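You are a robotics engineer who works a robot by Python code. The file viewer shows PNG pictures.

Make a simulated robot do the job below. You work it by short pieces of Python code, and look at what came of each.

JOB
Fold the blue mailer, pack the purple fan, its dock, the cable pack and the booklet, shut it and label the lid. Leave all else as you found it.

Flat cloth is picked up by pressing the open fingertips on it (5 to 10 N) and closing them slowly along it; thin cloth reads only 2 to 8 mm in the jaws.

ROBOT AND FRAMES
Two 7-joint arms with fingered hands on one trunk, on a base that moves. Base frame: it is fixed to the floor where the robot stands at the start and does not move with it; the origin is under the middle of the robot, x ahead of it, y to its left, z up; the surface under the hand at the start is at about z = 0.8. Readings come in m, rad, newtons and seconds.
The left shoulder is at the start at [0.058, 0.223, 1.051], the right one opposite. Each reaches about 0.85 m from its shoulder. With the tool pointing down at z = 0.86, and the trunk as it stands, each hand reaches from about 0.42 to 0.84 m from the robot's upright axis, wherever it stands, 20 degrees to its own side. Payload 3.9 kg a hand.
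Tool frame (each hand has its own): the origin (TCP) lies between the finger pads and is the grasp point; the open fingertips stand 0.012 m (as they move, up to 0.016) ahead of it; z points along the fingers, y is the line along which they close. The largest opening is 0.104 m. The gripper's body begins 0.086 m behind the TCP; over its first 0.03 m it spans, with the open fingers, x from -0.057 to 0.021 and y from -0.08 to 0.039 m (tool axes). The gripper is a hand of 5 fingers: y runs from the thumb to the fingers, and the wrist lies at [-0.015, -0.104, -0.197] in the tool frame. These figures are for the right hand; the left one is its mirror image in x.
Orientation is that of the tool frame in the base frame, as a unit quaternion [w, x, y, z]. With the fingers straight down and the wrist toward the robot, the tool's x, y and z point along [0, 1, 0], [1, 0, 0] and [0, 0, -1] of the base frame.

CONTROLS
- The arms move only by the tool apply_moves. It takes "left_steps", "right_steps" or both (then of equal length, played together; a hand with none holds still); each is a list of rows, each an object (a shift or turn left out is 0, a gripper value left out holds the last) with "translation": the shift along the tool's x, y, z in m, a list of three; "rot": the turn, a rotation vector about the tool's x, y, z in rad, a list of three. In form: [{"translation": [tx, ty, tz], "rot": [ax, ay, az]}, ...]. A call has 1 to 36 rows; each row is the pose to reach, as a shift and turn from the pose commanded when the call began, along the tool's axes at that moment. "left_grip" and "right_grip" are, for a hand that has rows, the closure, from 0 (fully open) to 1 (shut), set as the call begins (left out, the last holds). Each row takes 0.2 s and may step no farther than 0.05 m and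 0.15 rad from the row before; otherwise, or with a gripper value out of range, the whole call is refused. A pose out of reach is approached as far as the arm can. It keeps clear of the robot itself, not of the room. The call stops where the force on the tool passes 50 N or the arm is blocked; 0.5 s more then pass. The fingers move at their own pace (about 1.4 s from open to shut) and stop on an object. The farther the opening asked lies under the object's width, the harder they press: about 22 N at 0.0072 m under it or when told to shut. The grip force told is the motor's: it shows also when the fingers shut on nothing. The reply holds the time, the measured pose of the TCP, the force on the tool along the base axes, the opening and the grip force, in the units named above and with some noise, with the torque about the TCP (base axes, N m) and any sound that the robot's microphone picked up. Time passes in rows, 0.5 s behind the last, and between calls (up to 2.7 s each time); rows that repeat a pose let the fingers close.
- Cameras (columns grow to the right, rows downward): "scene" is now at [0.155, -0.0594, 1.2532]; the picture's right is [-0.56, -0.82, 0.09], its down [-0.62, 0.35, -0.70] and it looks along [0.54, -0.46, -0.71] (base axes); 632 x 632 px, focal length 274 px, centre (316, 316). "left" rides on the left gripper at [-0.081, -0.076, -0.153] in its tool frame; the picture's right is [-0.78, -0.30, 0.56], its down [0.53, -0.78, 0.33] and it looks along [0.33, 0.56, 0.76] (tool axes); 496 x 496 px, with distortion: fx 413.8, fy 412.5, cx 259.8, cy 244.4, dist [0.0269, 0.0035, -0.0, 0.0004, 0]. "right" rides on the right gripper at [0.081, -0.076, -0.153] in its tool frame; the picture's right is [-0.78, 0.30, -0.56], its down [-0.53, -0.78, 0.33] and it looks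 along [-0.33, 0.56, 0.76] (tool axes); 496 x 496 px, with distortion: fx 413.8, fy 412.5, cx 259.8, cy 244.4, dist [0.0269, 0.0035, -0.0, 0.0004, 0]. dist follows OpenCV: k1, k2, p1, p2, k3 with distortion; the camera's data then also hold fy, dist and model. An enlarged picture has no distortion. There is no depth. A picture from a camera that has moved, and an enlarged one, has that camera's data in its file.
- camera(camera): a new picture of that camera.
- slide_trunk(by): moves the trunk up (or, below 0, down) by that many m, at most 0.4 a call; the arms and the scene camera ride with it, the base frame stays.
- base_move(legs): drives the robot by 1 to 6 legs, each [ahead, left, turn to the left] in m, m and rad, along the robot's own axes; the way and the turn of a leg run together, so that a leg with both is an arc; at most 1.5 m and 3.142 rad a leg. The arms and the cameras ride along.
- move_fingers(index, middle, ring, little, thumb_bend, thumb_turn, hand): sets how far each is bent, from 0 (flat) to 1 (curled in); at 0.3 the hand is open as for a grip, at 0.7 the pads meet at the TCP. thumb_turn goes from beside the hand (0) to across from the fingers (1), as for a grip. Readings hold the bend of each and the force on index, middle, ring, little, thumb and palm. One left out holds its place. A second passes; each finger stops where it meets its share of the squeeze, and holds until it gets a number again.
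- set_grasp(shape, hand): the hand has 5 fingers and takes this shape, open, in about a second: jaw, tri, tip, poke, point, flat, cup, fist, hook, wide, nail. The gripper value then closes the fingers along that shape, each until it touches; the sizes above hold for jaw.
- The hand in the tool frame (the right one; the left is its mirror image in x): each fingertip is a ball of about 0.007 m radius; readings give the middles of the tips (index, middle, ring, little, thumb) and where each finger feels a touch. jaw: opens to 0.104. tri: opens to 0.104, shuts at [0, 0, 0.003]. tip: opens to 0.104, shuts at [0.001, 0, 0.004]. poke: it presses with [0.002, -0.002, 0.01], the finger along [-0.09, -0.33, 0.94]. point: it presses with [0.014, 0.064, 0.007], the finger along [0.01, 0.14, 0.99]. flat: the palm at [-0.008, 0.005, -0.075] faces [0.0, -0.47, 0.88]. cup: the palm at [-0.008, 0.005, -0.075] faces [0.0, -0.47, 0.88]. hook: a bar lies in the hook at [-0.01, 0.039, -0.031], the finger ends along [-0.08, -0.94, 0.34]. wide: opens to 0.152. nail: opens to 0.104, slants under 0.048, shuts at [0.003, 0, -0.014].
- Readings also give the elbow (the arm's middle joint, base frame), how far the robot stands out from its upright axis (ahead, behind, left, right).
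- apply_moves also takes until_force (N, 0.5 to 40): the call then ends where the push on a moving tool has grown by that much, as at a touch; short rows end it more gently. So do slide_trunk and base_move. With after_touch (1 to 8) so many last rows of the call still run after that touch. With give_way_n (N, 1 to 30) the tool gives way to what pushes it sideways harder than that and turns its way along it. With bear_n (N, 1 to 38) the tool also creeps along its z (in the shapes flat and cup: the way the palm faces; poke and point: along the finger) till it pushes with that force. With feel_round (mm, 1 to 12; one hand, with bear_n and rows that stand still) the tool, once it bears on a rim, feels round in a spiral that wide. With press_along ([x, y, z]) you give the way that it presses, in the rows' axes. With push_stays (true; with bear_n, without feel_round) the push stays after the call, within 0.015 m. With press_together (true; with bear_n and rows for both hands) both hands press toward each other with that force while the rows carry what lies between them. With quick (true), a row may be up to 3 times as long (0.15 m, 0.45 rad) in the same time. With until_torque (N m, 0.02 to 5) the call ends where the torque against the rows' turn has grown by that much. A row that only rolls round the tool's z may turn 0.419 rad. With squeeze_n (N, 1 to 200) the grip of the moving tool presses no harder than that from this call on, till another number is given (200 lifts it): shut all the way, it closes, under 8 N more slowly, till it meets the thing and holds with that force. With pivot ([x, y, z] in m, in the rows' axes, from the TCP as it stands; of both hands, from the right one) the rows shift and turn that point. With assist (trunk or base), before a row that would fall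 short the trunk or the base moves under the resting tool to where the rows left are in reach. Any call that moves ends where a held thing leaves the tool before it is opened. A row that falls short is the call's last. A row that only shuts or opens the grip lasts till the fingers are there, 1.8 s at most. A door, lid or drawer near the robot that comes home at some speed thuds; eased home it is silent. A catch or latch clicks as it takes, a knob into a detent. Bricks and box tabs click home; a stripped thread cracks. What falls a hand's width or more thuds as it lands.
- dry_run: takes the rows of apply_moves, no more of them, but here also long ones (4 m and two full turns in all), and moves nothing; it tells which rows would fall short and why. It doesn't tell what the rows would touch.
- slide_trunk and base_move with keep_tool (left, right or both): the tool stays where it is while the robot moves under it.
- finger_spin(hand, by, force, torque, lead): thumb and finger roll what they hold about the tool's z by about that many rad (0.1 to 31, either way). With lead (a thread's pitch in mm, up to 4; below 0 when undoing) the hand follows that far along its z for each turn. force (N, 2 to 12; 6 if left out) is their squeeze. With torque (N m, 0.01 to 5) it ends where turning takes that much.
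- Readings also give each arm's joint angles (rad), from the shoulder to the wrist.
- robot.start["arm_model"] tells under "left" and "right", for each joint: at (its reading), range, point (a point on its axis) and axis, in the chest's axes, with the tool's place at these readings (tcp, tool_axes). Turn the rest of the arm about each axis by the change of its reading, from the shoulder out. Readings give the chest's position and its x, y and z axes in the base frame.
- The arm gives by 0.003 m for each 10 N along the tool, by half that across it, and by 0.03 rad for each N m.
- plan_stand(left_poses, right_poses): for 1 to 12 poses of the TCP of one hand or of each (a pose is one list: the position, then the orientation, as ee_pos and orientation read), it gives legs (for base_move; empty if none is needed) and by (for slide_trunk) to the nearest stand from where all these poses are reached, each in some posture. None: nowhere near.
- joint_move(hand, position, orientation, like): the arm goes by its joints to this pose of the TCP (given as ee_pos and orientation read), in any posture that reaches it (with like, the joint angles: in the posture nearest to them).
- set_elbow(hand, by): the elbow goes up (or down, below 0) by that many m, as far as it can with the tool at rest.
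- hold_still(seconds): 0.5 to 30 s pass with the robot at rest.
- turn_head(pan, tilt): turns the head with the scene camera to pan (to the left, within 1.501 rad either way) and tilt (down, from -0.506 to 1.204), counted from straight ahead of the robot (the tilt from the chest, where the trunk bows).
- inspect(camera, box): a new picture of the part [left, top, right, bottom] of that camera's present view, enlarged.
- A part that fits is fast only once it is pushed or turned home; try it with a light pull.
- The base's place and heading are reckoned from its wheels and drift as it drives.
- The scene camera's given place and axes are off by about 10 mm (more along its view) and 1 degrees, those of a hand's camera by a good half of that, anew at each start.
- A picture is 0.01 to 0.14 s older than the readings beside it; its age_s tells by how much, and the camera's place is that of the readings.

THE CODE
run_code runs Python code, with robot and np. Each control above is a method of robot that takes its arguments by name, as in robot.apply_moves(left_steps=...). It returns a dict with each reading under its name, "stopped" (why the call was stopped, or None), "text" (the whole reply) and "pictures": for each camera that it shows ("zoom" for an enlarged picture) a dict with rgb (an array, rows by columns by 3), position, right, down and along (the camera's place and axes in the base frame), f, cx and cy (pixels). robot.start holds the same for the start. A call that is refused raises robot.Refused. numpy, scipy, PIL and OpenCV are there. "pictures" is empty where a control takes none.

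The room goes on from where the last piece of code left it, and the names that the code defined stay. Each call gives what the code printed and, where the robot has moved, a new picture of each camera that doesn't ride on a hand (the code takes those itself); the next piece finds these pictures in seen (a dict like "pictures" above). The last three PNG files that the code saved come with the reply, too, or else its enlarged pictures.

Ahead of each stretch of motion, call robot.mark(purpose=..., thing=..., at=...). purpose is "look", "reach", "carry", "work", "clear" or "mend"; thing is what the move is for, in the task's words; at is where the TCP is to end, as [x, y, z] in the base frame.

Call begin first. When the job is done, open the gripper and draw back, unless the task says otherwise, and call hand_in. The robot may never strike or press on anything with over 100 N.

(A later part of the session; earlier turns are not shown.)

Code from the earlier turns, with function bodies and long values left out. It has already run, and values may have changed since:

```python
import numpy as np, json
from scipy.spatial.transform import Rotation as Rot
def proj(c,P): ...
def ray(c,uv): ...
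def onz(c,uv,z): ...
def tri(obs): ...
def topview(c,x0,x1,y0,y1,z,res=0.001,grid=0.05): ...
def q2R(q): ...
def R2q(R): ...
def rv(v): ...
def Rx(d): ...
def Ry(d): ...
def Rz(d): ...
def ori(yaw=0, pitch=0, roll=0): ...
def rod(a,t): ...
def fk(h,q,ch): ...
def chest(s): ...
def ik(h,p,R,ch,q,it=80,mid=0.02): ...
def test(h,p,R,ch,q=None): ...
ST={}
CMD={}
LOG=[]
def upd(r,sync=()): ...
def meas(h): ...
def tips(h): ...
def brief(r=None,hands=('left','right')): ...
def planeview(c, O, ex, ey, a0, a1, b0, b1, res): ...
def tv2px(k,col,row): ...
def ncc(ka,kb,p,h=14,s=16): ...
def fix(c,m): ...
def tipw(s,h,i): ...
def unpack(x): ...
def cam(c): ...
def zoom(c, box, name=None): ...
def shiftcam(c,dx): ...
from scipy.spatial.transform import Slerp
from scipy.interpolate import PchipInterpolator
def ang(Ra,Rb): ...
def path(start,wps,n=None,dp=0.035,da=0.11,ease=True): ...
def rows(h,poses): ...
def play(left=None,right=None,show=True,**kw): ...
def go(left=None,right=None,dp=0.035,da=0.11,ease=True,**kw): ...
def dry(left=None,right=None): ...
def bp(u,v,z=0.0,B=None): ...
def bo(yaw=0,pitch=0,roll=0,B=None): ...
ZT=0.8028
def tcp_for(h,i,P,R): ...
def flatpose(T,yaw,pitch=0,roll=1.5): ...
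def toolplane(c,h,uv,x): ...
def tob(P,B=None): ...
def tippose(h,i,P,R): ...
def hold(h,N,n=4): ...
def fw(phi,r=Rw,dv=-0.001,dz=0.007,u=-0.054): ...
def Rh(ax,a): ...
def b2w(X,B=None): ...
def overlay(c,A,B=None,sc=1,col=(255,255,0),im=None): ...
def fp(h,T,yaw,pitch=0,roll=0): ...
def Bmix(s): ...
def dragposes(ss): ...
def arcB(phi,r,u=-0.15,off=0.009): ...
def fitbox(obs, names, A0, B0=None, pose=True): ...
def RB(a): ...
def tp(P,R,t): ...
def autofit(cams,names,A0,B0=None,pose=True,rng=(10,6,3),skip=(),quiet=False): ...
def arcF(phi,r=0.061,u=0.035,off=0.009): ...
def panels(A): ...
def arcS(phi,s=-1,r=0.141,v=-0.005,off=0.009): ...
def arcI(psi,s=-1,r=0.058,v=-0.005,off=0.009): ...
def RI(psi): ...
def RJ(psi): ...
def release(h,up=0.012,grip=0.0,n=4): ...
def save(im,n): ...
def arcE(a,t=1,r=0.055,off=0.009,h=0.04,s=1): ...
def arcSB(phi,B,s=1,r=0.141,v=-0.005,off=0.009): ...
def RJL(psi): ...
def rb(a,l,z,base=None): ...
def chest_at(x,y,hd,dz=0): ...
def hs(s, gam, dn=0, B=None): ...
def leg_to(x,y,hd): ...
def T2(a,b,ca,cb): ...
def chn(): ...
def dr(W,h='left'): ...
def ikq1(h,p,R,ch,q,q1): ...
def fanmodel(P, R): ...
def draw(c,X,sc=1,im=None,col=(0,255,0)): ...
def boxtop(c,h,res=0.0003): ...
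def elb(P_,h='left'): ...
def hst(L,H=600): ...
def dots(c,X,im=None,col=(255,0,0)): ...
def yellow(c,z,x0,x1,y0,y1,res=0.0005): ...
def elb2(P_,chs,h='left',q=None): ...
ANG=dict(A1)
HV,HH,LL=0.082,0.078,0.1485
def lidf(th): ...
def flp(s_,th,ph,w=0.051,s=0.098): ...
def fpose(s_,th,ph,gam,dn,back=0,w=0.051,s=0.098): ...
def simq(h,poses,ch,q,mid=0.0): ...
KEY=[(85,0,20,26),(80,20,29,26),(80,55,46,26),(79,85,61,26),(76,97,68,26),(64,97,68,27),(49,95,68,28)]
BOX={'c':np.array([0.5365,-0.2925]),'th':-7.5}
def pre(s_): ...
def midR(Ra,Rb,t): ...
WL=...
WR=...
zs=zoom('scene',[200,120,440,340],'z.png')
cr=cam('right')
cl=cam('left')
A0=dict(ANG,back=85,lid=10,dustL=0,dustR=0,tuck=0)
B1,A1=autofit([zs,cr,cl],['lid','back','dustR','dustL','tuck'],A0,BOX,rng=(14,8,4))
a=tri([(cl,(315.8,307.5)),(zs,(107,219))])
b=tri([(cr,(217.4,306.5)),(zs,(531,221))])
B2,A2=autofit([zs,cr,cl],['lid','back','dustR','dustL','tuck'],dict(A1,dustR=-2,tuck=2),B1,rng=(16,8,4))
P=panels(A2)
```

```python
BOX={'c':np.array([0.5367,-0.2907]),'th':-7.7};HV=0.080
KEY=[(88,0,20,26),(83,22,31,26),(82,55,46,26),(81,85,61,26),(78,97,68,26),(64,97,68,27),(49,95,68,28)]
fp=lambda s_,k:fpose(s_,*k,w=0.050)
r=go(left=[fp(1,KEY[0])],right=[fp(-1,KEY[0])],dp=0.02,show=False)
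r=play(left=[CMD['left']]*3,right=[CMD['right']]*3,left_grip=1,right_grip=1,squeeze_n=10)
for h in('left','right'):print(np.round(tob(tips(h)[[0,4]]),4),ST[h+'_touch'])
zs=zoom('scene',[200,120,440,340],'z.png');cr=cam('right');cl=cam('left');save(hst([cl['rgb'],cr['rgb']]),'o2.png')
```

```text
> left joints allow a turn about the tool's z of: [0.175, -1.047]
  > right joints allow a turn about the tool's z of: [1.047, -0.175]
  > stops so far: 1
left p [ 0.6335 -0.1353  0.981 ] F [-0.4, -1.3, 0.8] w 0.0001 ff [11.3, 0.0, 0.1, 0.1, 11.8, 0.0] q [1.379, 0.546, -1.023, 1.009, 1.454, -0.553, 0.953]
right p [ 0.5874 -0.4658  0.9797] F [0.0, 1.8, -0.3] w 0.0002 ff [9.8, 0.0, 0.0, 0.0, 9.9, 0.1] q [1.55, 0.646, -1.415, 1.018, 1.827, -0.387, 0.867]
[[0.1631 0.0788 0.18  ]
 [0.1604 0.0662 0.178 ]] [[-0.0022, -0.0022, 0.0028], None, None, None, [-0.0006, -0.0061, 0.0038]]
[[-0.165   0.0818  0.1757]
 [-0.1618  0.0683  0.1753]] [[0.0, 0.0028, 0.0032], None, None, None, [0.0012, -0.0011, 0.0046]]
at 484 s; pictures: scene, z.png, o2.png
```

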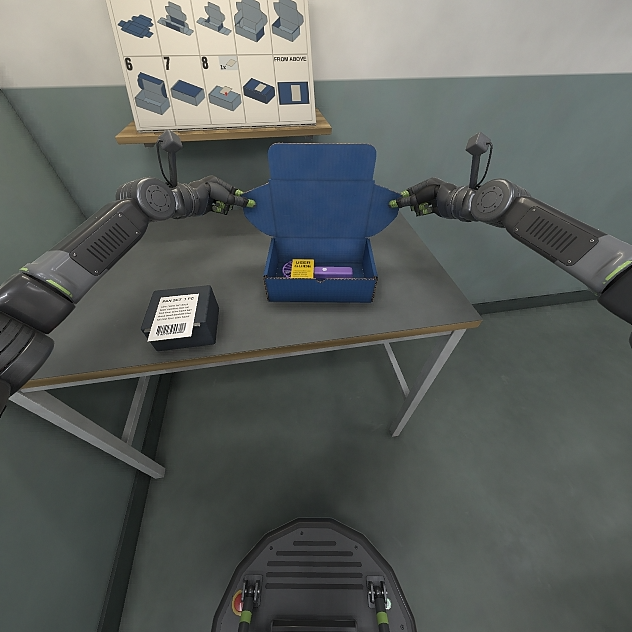

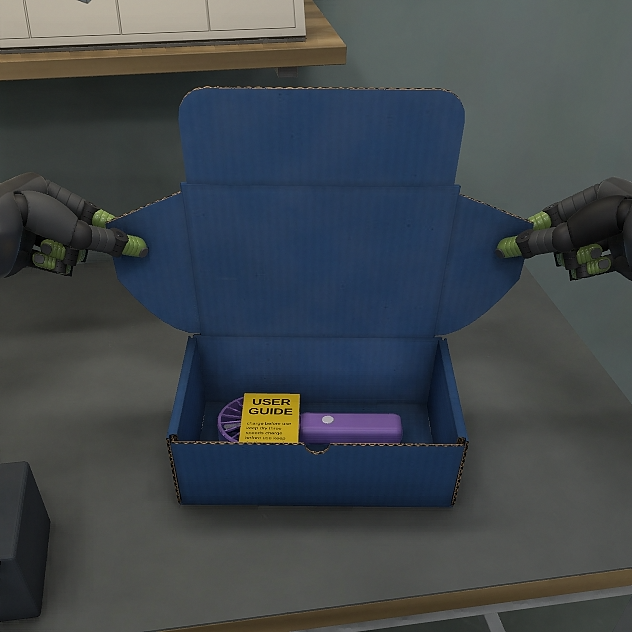

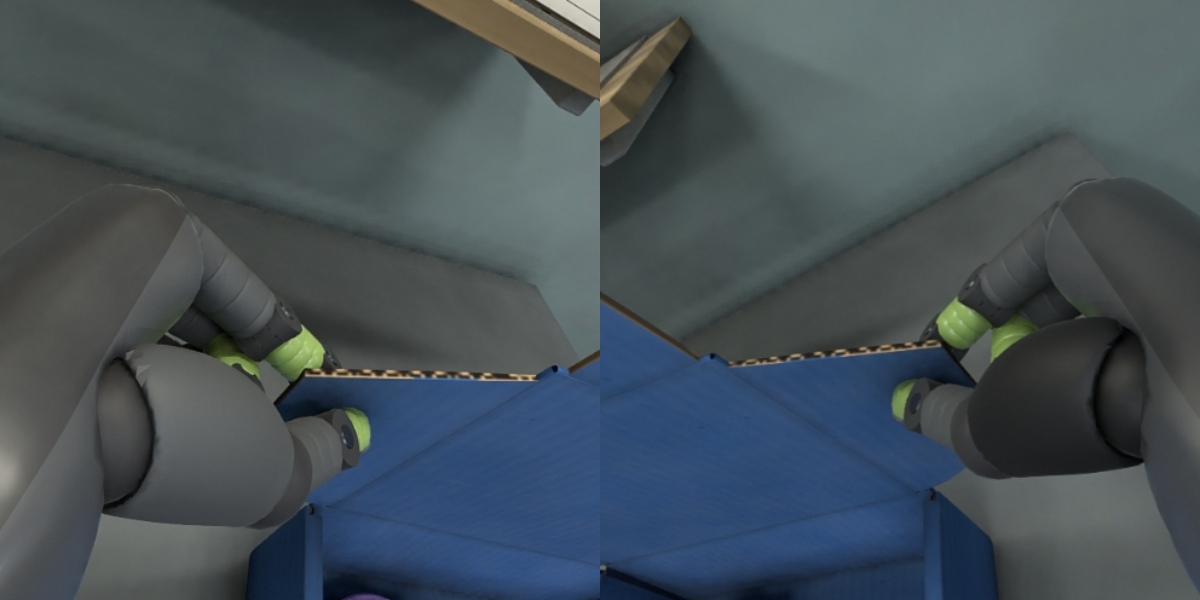

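```python
PW={'left':(0.0485,0.101),'right':(0.0495,0.0975)};SG={'left':1,'right':-1}
TO={h:np.array(ST[h+'_fingertips'])[[0,4]].mean(0) for h in SG};print(TO)
def fq(h,k):
    th,ph,gam,dn=k;R=hs(SG[h],gam,dn);return tp(bp(*flp(SG[h],th,ph,*PW[h])),R,TO[h])
def kpath(h,K,n):
    K=np.array(K,float);t=np.arange(1,n+1)/n;t=0.75*t+0.25*(3*t**2-2*t**3)
    return [fq(h,k) for k in PchipInterpolator(np.linspace(0,1,len(K)),K)(t)]
K=[(87,7,20,26),(83,26,32,26),(82,50,44,26),(81,75,56,26),(78,97,68,26)]
PL,PR=kpath('left',K,16),kpath('right',K,16)
print(tob(CMD['left'][0]),tob(PL[0][0]),tob(CMD['right'][0]),tob(PR[0][0]))
robot.mark(purpose='work',thing='lid dust flaps of the mailer',at=[float(x) for x in PL[-1][0]])
r=play(left=PL,right=PR)
for h in('left','right'):print(np.round(tob(tips(h)[[0,4]]),4),ST[h+'_touch'])
zs=zoom('scene',[200,120,440,340],'z.png');cr=cam('right');cl=cam('left');save(hst([cl['rgb'],cr['rgb']]),'o2.png')
```

```text
{'left': array([-0.0025, -0.0043,  0.0032]), 'right': array([0.0003, 0.0001, 0.0039])}
[[0.1665 0.0757 0.1773]] [[0.167  0.0665 0.1773]] [[-0.1665  0.0757  0.1773]] [[-0.166   0.0627  0.176 ]]
  > left joints allow a turn about the tool's z of: [1.92, -2.094]
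  > right joints allow a turn about the tool's z of: [2.269, -2.967]
  > stops so far: 1
left p [ 0.5621 -0.1774  0.9723] F [-1.0, 6.0, -0.2] w 0.0001 ff [15.4, 0.0, 0.0, 0.0, 10.4, 0.0] q [1.204, 0.328, -1.028, 1.557, -0.082, -1.473, 2.473]
right p [ 0.5278 -0.4052  0.9715] F [-0.3, -5.8, 1.8] w 0.0002 ff [16.2, 0.1, 0.0, 0.0, 10.4, 0.1] q [1.407, 0.459, -1.335, 1.597, 0.112, -1.473, 2.705]
[[0.1184 0.0161 0.1701]
 [0.1058 0.0098 0.1695]] [[-0.002, 0.0012, 0.0059], None, None, None, [-0.0009, -0.0043, 0.0015]]
[[-0.1215  0.0138  0.1671]
 [-0.1073  0.0082  0.1694]] [[0.0019, 0.0052, 0.006], None, None, None, [0.0013, -0.0015, -0.0024]]
at 487 s; pictures: scene, z.png, o2.png
```

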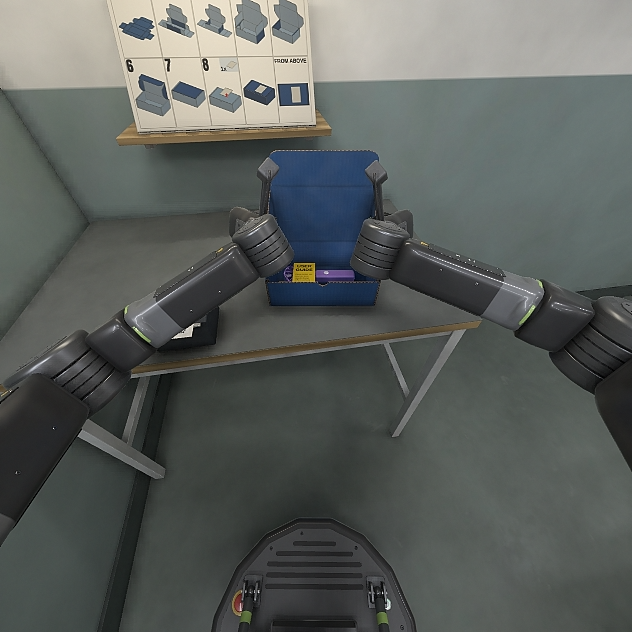

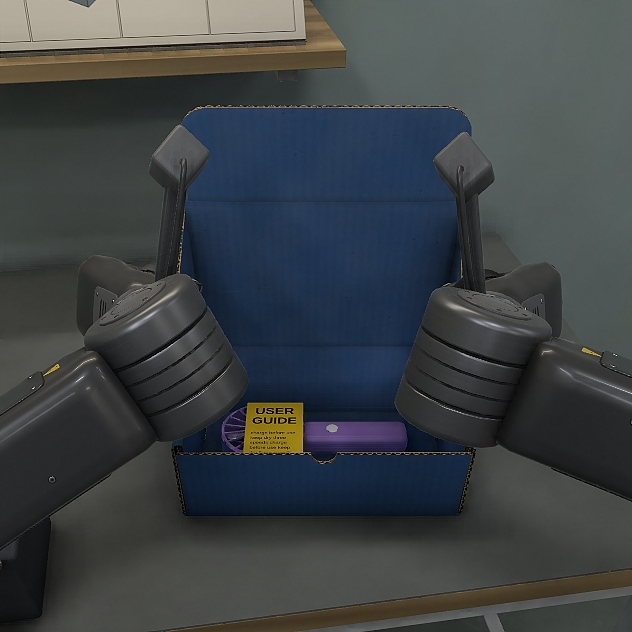

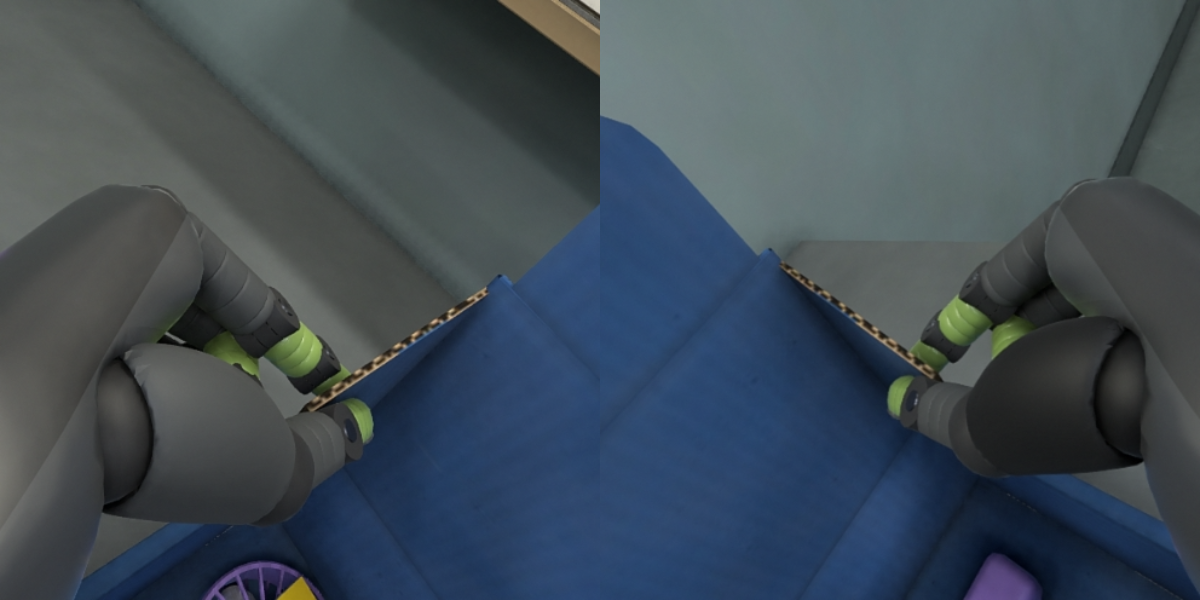

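```python
A0=dict(ANG,back=87,lid=14,dustL=92,dustR=91,tuck=2)
B1,A1=autofit([zs,cr,cl],['lid','back','dustR','dustL','tuck'],A0,BOX,rng=(14,8,4))
save(overlay(zs,A1,B1,1.5),'o1.png');save(hst([overlay(cl,A1,B1),overlay(cr,A1,B1)]),'o2.png')
k=496/600
for nm,obs in(('lidL',[(cl,(503*k,276*k)),(zs,(183,199))]),):
    print(nm,tri(obs))
for nm,px in(('FL top',(172,453)),('FR top',(475,451))): print(nm,np.round(tob(onz(zs,px,ZT+0.078)),4))
for nm,px in(('FL bot',(185,516)),('FR bot',(461,514))): print(nm,np.round(tob(onz(zs,px,0.801)),4))
zl=zoom('left',[200,190,460,450]);zr=zoom('right',[90,170,350,430]);save(hst([zl['rgb'],zr['rgb']]),'z2.png')
```

```text
{'c': array([ 0.5261, -0.2922]), 'th': -6.58} {'back': 88.9, 'lid': 9.2, 'front': 85.2, 'sideR': 92.4, 'sideL': 90.0, 'earBR': 90.0, 'earFR': 90.0, 'inR': 180.0, 'earBL': 90.0, 'earFL': 90.0, 'inL': 180.0, 'dustR': 96.4, 'dustL': 91.4, 'tuck': 3.2} 204 med 0.43
lidL (array([ 0.6325, -0.1871,  1.0153]), [0.0012974775984892454, 0.0012974775984892547])
FL top [[ 0.1205 -0.0931  0.078 ]]
FR top [[-0.1304 -0.0875  0.078 ]]
FL bot [[ 0.1202 -0.0878 -0.0018]]
FR bot [[-0.1323 -0.0822 -0.0018]]
at 487 s; pictures: o1.png, o2.png, z2.png
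```

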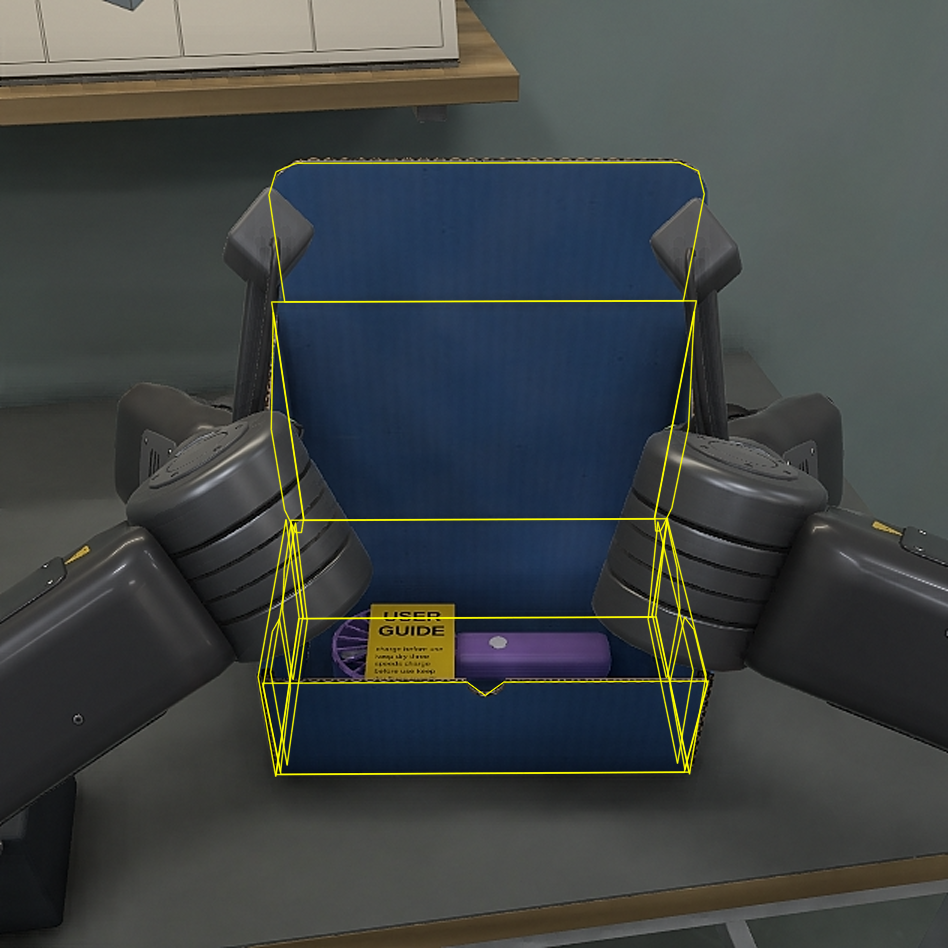

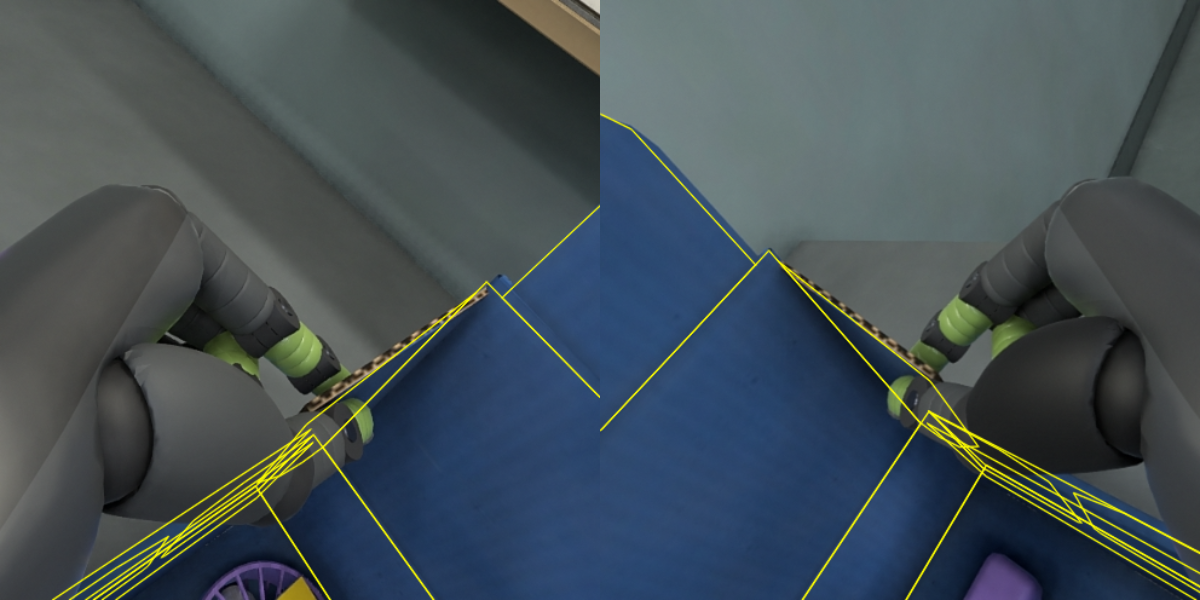

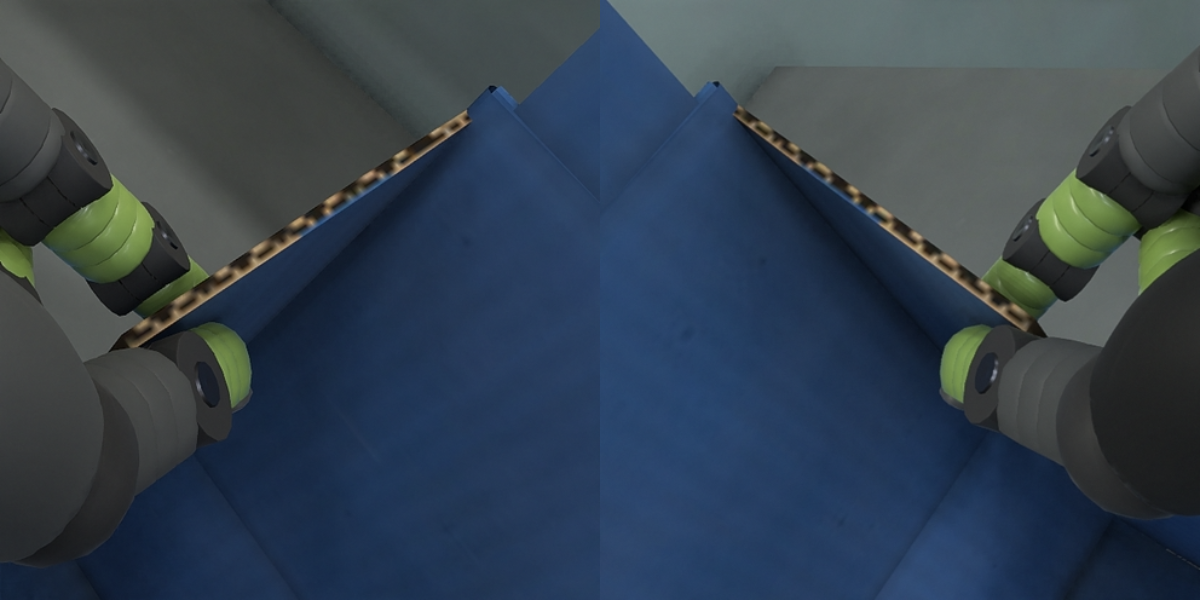

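```python
BOX={'c':np.array([0.5262,-0.2925]),'th':-6.5};HV=0.078
es,n=lidf(81.5)
for h in SG:
    m=tob(tips(h)[[0,4]]).mean(0);d=m-[0,HV,HH]
    print(h,np.round(m,4),'s',round(d@es,4),'w',round(d@n,4),np.array(ST[h+'_fingertips'])[[0,4]].mean(0), tob(CMD[h][0]),tob(meas(h)[0]))
k=496/600
# flap's top edge, crease end and tip end, intersected with the plane of that edge
for nm,c_,pxs in(('L',zl,[(468*k,117*k),(128*k,340*k)]),('R',zr,[((737-600)*k,113*k),((1038-600)*k,328*k)])):
    for px,(s_,w_) in zip(pxs,[(0.1425,0.003),(0.1185,0.068)]):
        q=np.array([0,HV,HH])+s_*es+w_*n
        d=ray(c_,px);o=tob(c_['position'])[0];dd=tob(c_['position']+d)[0]-o
        t=(q[1:]-o[1:])@dd[1:]/(dd[1:]@dd[1:]);print(nm,np.round(o+t*dd,4),np.round(q,4))
```

```text
left [0.1148 0.0255 0.1698] s 0.0985 w 0.0383 [-0.002  -0.0022  0.0036] [[0.1163 0.0224 0.166 ]] [[0.1184 0.0226 0.1695]]
right [-0.1117  0.0188  0.1683] s 0.098 w 0.0452 [0.0015 0.0014 0.004 ] [[-0.1064  0.0162  0.1645]] [[-0.1118  0.0143  0.1687]]
L [0.1117 0.0564 0.2233] [0.     0.054  0.2185]
L [ 0.1159 -0.0032  0.1881] [ 0.     -0.0068  0.1851]
R [-0.1127  0.0542  0.219 ] [0.     0.054  0.2185]
R [-0.1087 -0.0072  0.1848] [ 0.     -0.0068  0.1851]
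at 487 s; pictures: none, as the robot has not moved
```

```python
PW={'left':(0.0985,0.041),'right':(0.098,0.045)}
def arc(h,th):
    es,n=lidf(th);return PW[h][0]*es+PW[h][1]*n
def dB(d): return bp(*d)-bp(0,0,0)
C0={h:CMD[h] for h in SG}
DU={'left':-0.0085,'right':0.003}
def lower(h,th,f,th0=81.5):
    return (C0[h][0]+dB(arc(h,th)-arc(h,th0)+[DU[h]*f,0,0]),C0[h][1])
seq=[(81.2,0.35),(80,0.75),(77.5,1),(74,1),(70,1),(66,1),(63,1),(61,1)]
r=play(left=[lower('left',*s) for s in seq],right=[lower('right',*s) for s in seq])
for h in('left','right'):print(np.round(tob(tips(h)[[0,4]]),4),ST[h+'_touch'])
zs=zoom('scene',[200,120,440,340]);cr=cam('right');cl=cam('left')
A0=dict(A1,back=88,lid=30,dustL=96,dustR=96,tuck=2)
B1,A1=autofit([zs,cr,cl],['lid','back','tuck'],A0,BOX,rng=(14,8,4),skip=('dustL','dustR'))
save(overlay(zs,A1,B1,1.5),'o1.png');save(hst([cl['rgb'],cr['rgb']]),'o2.png')
```

```text
> left joints allow a turn about the tool's z of: [3.316, -1.92]
  > right joints allow a turn about the tool's z of: [2.094, -3.491]
  > stops so far: 1
left p [ 0.5317 -0.1806  0.9493] F [2.8, 6.1, 3.3] w 0.0001 ff [17.4, 0.0, 0.0, 0.1, 11.2, 0.1] q [1.143, 0.347, -1.066, 1.651, -0.136, -1.532, 2.531]
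right p [ 0.5    -0.3964  0.9464] F [-2.6, -4.6, 5.1] w 0.0002 ff [15.9, 0.0, 0.1, 0.0, 12.9, 0.0] q [1.299, 0.478, -1.293, 1.696, 0.017, -1.531, 2.712]
[[ 0.1161 -0.0003  0.146 ]
 [ 0.1012 -0.0074  0.1456]] [[-0.0023, 0.0017, 0.0054], None, None, None, [0.0003, -0.0124, -0.0204]]
[[-0.1132 -0.0071  0.1421]
 [-0.1    -0.0142  0.1416]] [[0.002, 0.0059, 0.0057], None, None, None, [-0.0003, -0.0076, -0.0181]]
{'c': array([ 0.526 , -0.2928]), 'th': -7.04} {'back': 100.2, 'lid': 13.6, 'front': 85.2, 'sideR': 92.4, 'sideL': 90.0, 'earBR': 90.0, 'earFR': 90.0, 'inR': 180.0, 'earBL': 90.0, 'earFL': 90.0, 'inL': 180.0, 'dustR': 96.0, 'dustL': 96.0, 'tuck': 1.8} 164 med 0.33
at 489 s; pictures: scene, o1.png, o2.png
```

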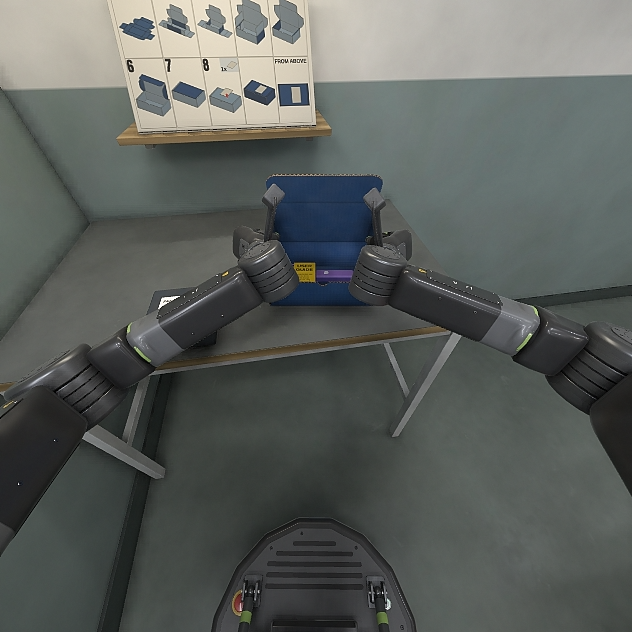

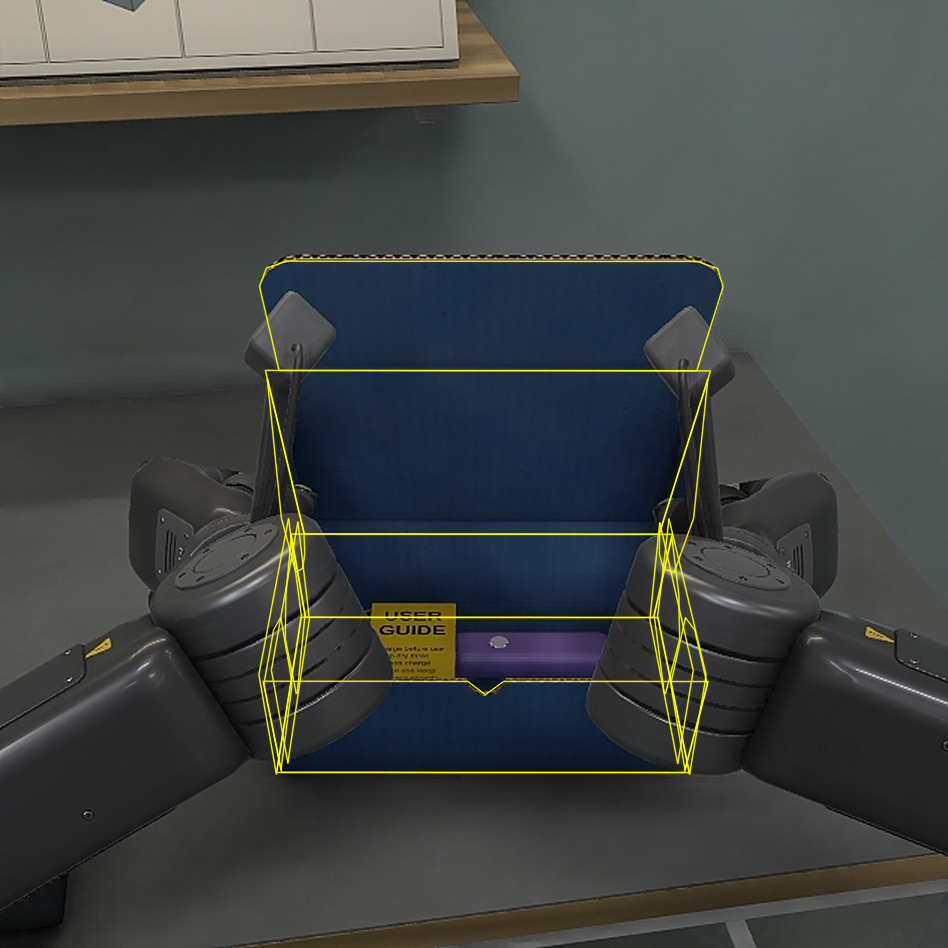

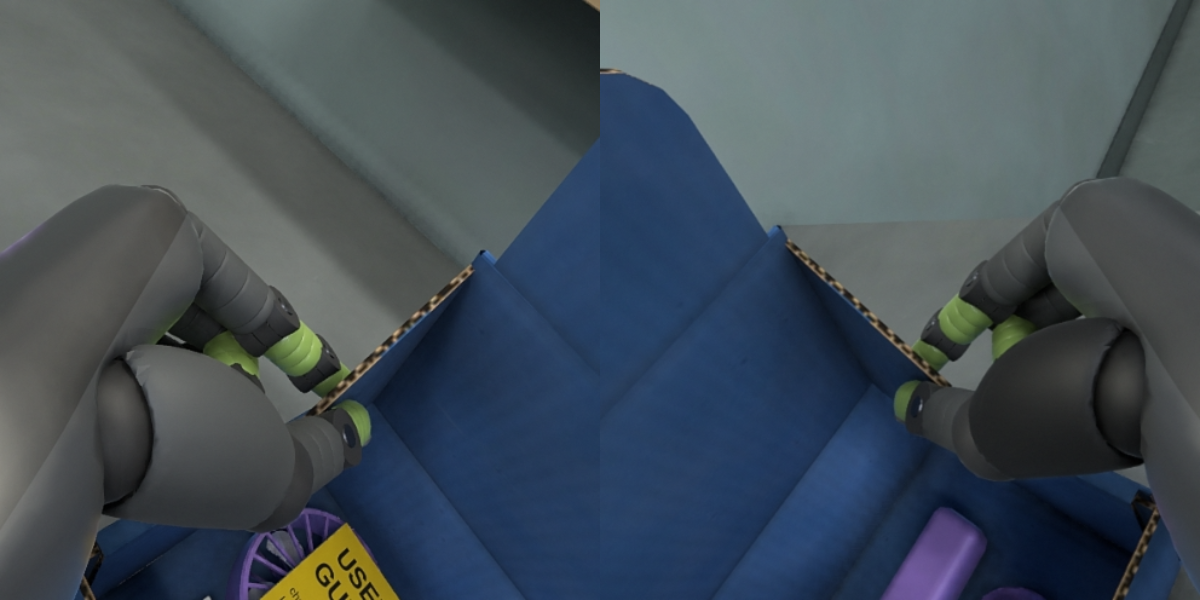

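```python
def hingeM(r=None):
    r=r or ST;e_u=dB([1,0,0]);o=bp(0,HV,HH);tot=0
    for h in SG:
        F=np.array(r[h+'_force']);T=np.array(r[h+'_ft_torque']);p=np.array(r[h+'_ee_pos'])
        m1=np.cross(p-o,F)@e_u;m2=T@e_u;tot+=m1+m2
        print(h,'F(u,v,h)',np.round([F@e_u,F@dB([0,1,0]),F[2]],1),'M',round(m1,3),round(m2,3),T)
    print('total',round(tot,3))
hingeM(LOG[-2]);hingeM()
zl=zoom('left',[200,270,400,470]);zr=zoom('right',[170,250,370,450]);save(hst([zl['rgb'],zr['rgb']]),'z2.png')
zoom('scene',[240,200,400,320],'z.png')
```

```text
left F(u,v,h) [ 5.8 -1.7 -0.2] M -0.164 -0.036 [ 0.03 -0.04  0.15]
right F(u,v,h) [-5.8  0.4  1.8] M 0.147 -0.026 [-0.05 -0.02 -0.23]
total -0.079
left F(u,v,h) [6.4 2.1 3.3] M 0.424 -0.188 [ 0.01 -0.19  0.33]
right F(u,v,h) [-4.9 -2.1  5.1] M 0.335 -0.244 [-0.14 -0.23 -0.26]
total 0.328
at 489 s; pictures: z2.png, z.png
```

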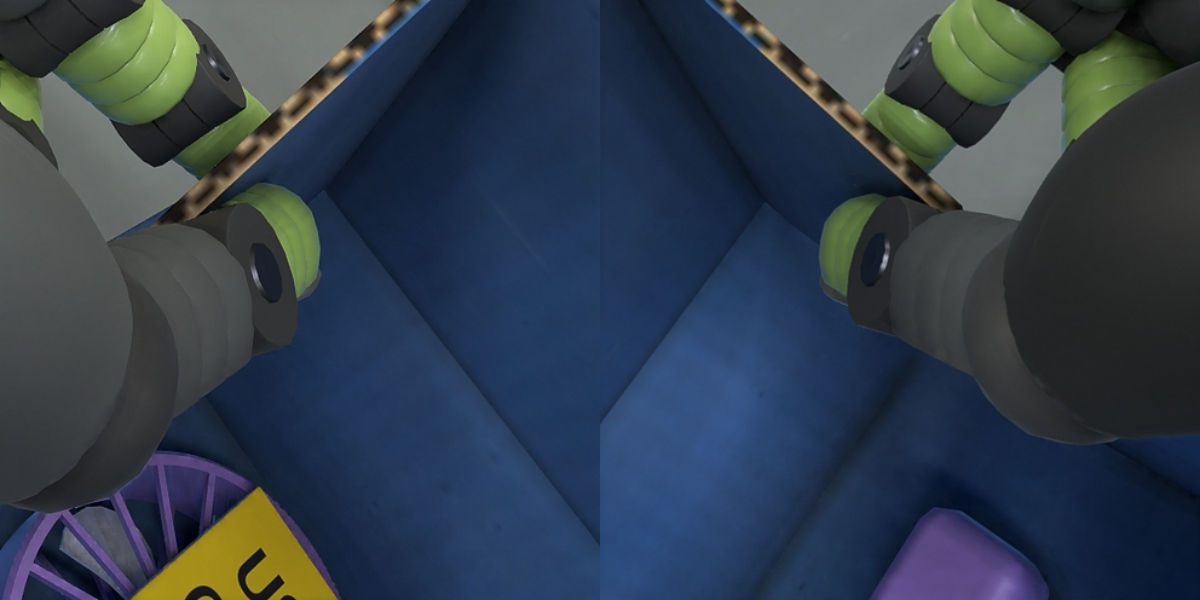

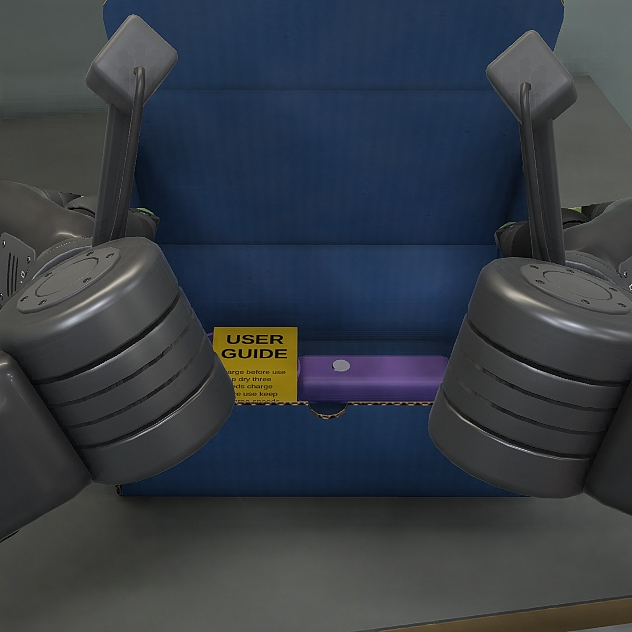

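```python
def lower2(h,th,dn):
    p0,R0=C0[h];P=p0+R0@TO[h]+dB(arc(h,th)-arc(h,81.5)+[DU[h],0,0])
    R=R0@hs(SG[h],68,26,{'c':BOX['c'],'th':-7.7}).T@hs(SG[h],68,dn,{'c':BOX['c'],'th':-7.7}) if False else hs(SG[h],68,dn,{'c':BOX['c'],'th':-7.7})
    return tp(P,R,TO[h])
print(ang(lower2('left',61,26)[1],CMD['left'][1]),lower2('left',61,26)[0]-CMD['left'][0])
seq=[(59,24.5),(56,22.5),(52.5,20.5),(49,18.5),(46,17),(44,16)]
r=play(left=[lower2('left',*s) for s in seq],right=[lower2('right',*s) for s in seq]);hingeM()
for h in('left','right'):print(np.round(tob(tips(h)),4),ST[h+'_touch'])
zs=zoom('scene',[200,130,440,350]);cr=cam('right');cl=cam('left')
A0=dict(A1,back=90,lid=43,dustL=96,dustR=96,tuck=2)
B1,A1=autofit([zs,cr,cl],['lid'],A0,BOX,rng=(14,8,4),skip=('dustL','dustR'))
save(overlay(zs,A1,B1,1.5),'o1.png');save(hst([cl['rgb'],cr['rgb']]),'o2.png')
```

```text
4.0769618422193974e-17 [0. 0. 0.]
  > left joints allow a turn about the tool's z of: [3.84, -1.92]
  > right joints allow a turn about the tool's z of: [2.094, -3.84]
  > stops so far: 1
left p [ 0.5166 -0.1799  0.9221] F [0.5, 6.8, 3.8] w 0.0001 ff [18.0, 0.0, 0.0, 0.0, 11.5, 0.1] q [1.007, 0.368, -1.094, 1.693, -0.377, -1.447, 2.714]
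right p [ 0.485  -0.3962  0.9183] F [-0.8, -4.3, 1.5] w 0.0014 ff [15.6, 0.1, 0.0, 0.1, 10.9, 0.0] q [1.045, 0.463, -1.157, 1.733, -0.316, -1.45, 2.78]
left F(u,v,h) [ 6.8 -0.3  3.8] M 0.37 -0.184 [ 0.04 -0.19  0.37]
right F(u,v,h) [-4.4 -0.3  1.5] M 0.149 -0.145 [-0.05 -0.14 -0.31]
total 0.19
[[ 0.1151 -0.0153  0.1196]
 [ 0.1306 -0.0779  0.1259]
 [ 0.1328 -0.0877  0.1122]
 [ 0.1342 -0.0962  0.1016]
 [ 0.1006 -0.0232  0.1185]] [[-0.0019, 0.0024, 0.0057], None, None, None, [0.0009, -0.0127, -0.02]]
[[-0.1147 -0.0215  0.116 ]
 [-0.1251 -0.0862  0.1222]
 [-0.1275 -0.0968  0.1086]
 [-0.1294 -0.104   0.0987]
 [-0.1008 -0.0291  0.114 ]] [[0.0025, 0.0047, 0.006], None, None, None, [-0.0008, -0.0096, -0.02]]
{'c': array([ 0.5263, -0.2927]), 'th': -7.4} {'back': 90.0, 'lid': 41.6, 'front': 85.2, 'sideR': 92.4, 'sideL': 90.0, 'earBR': 90.0, 'earFR': 90.0, 'inR': 180.0, 'earBL': 90.0, 'earFL': 90.0, 'inL': 180.0, 'dustR': 96.0, 'dustL': 96.0, 'tuck': 2.0} 174 med 0.77
at 491 s; pictures: scene, o1.png, o2.png
```

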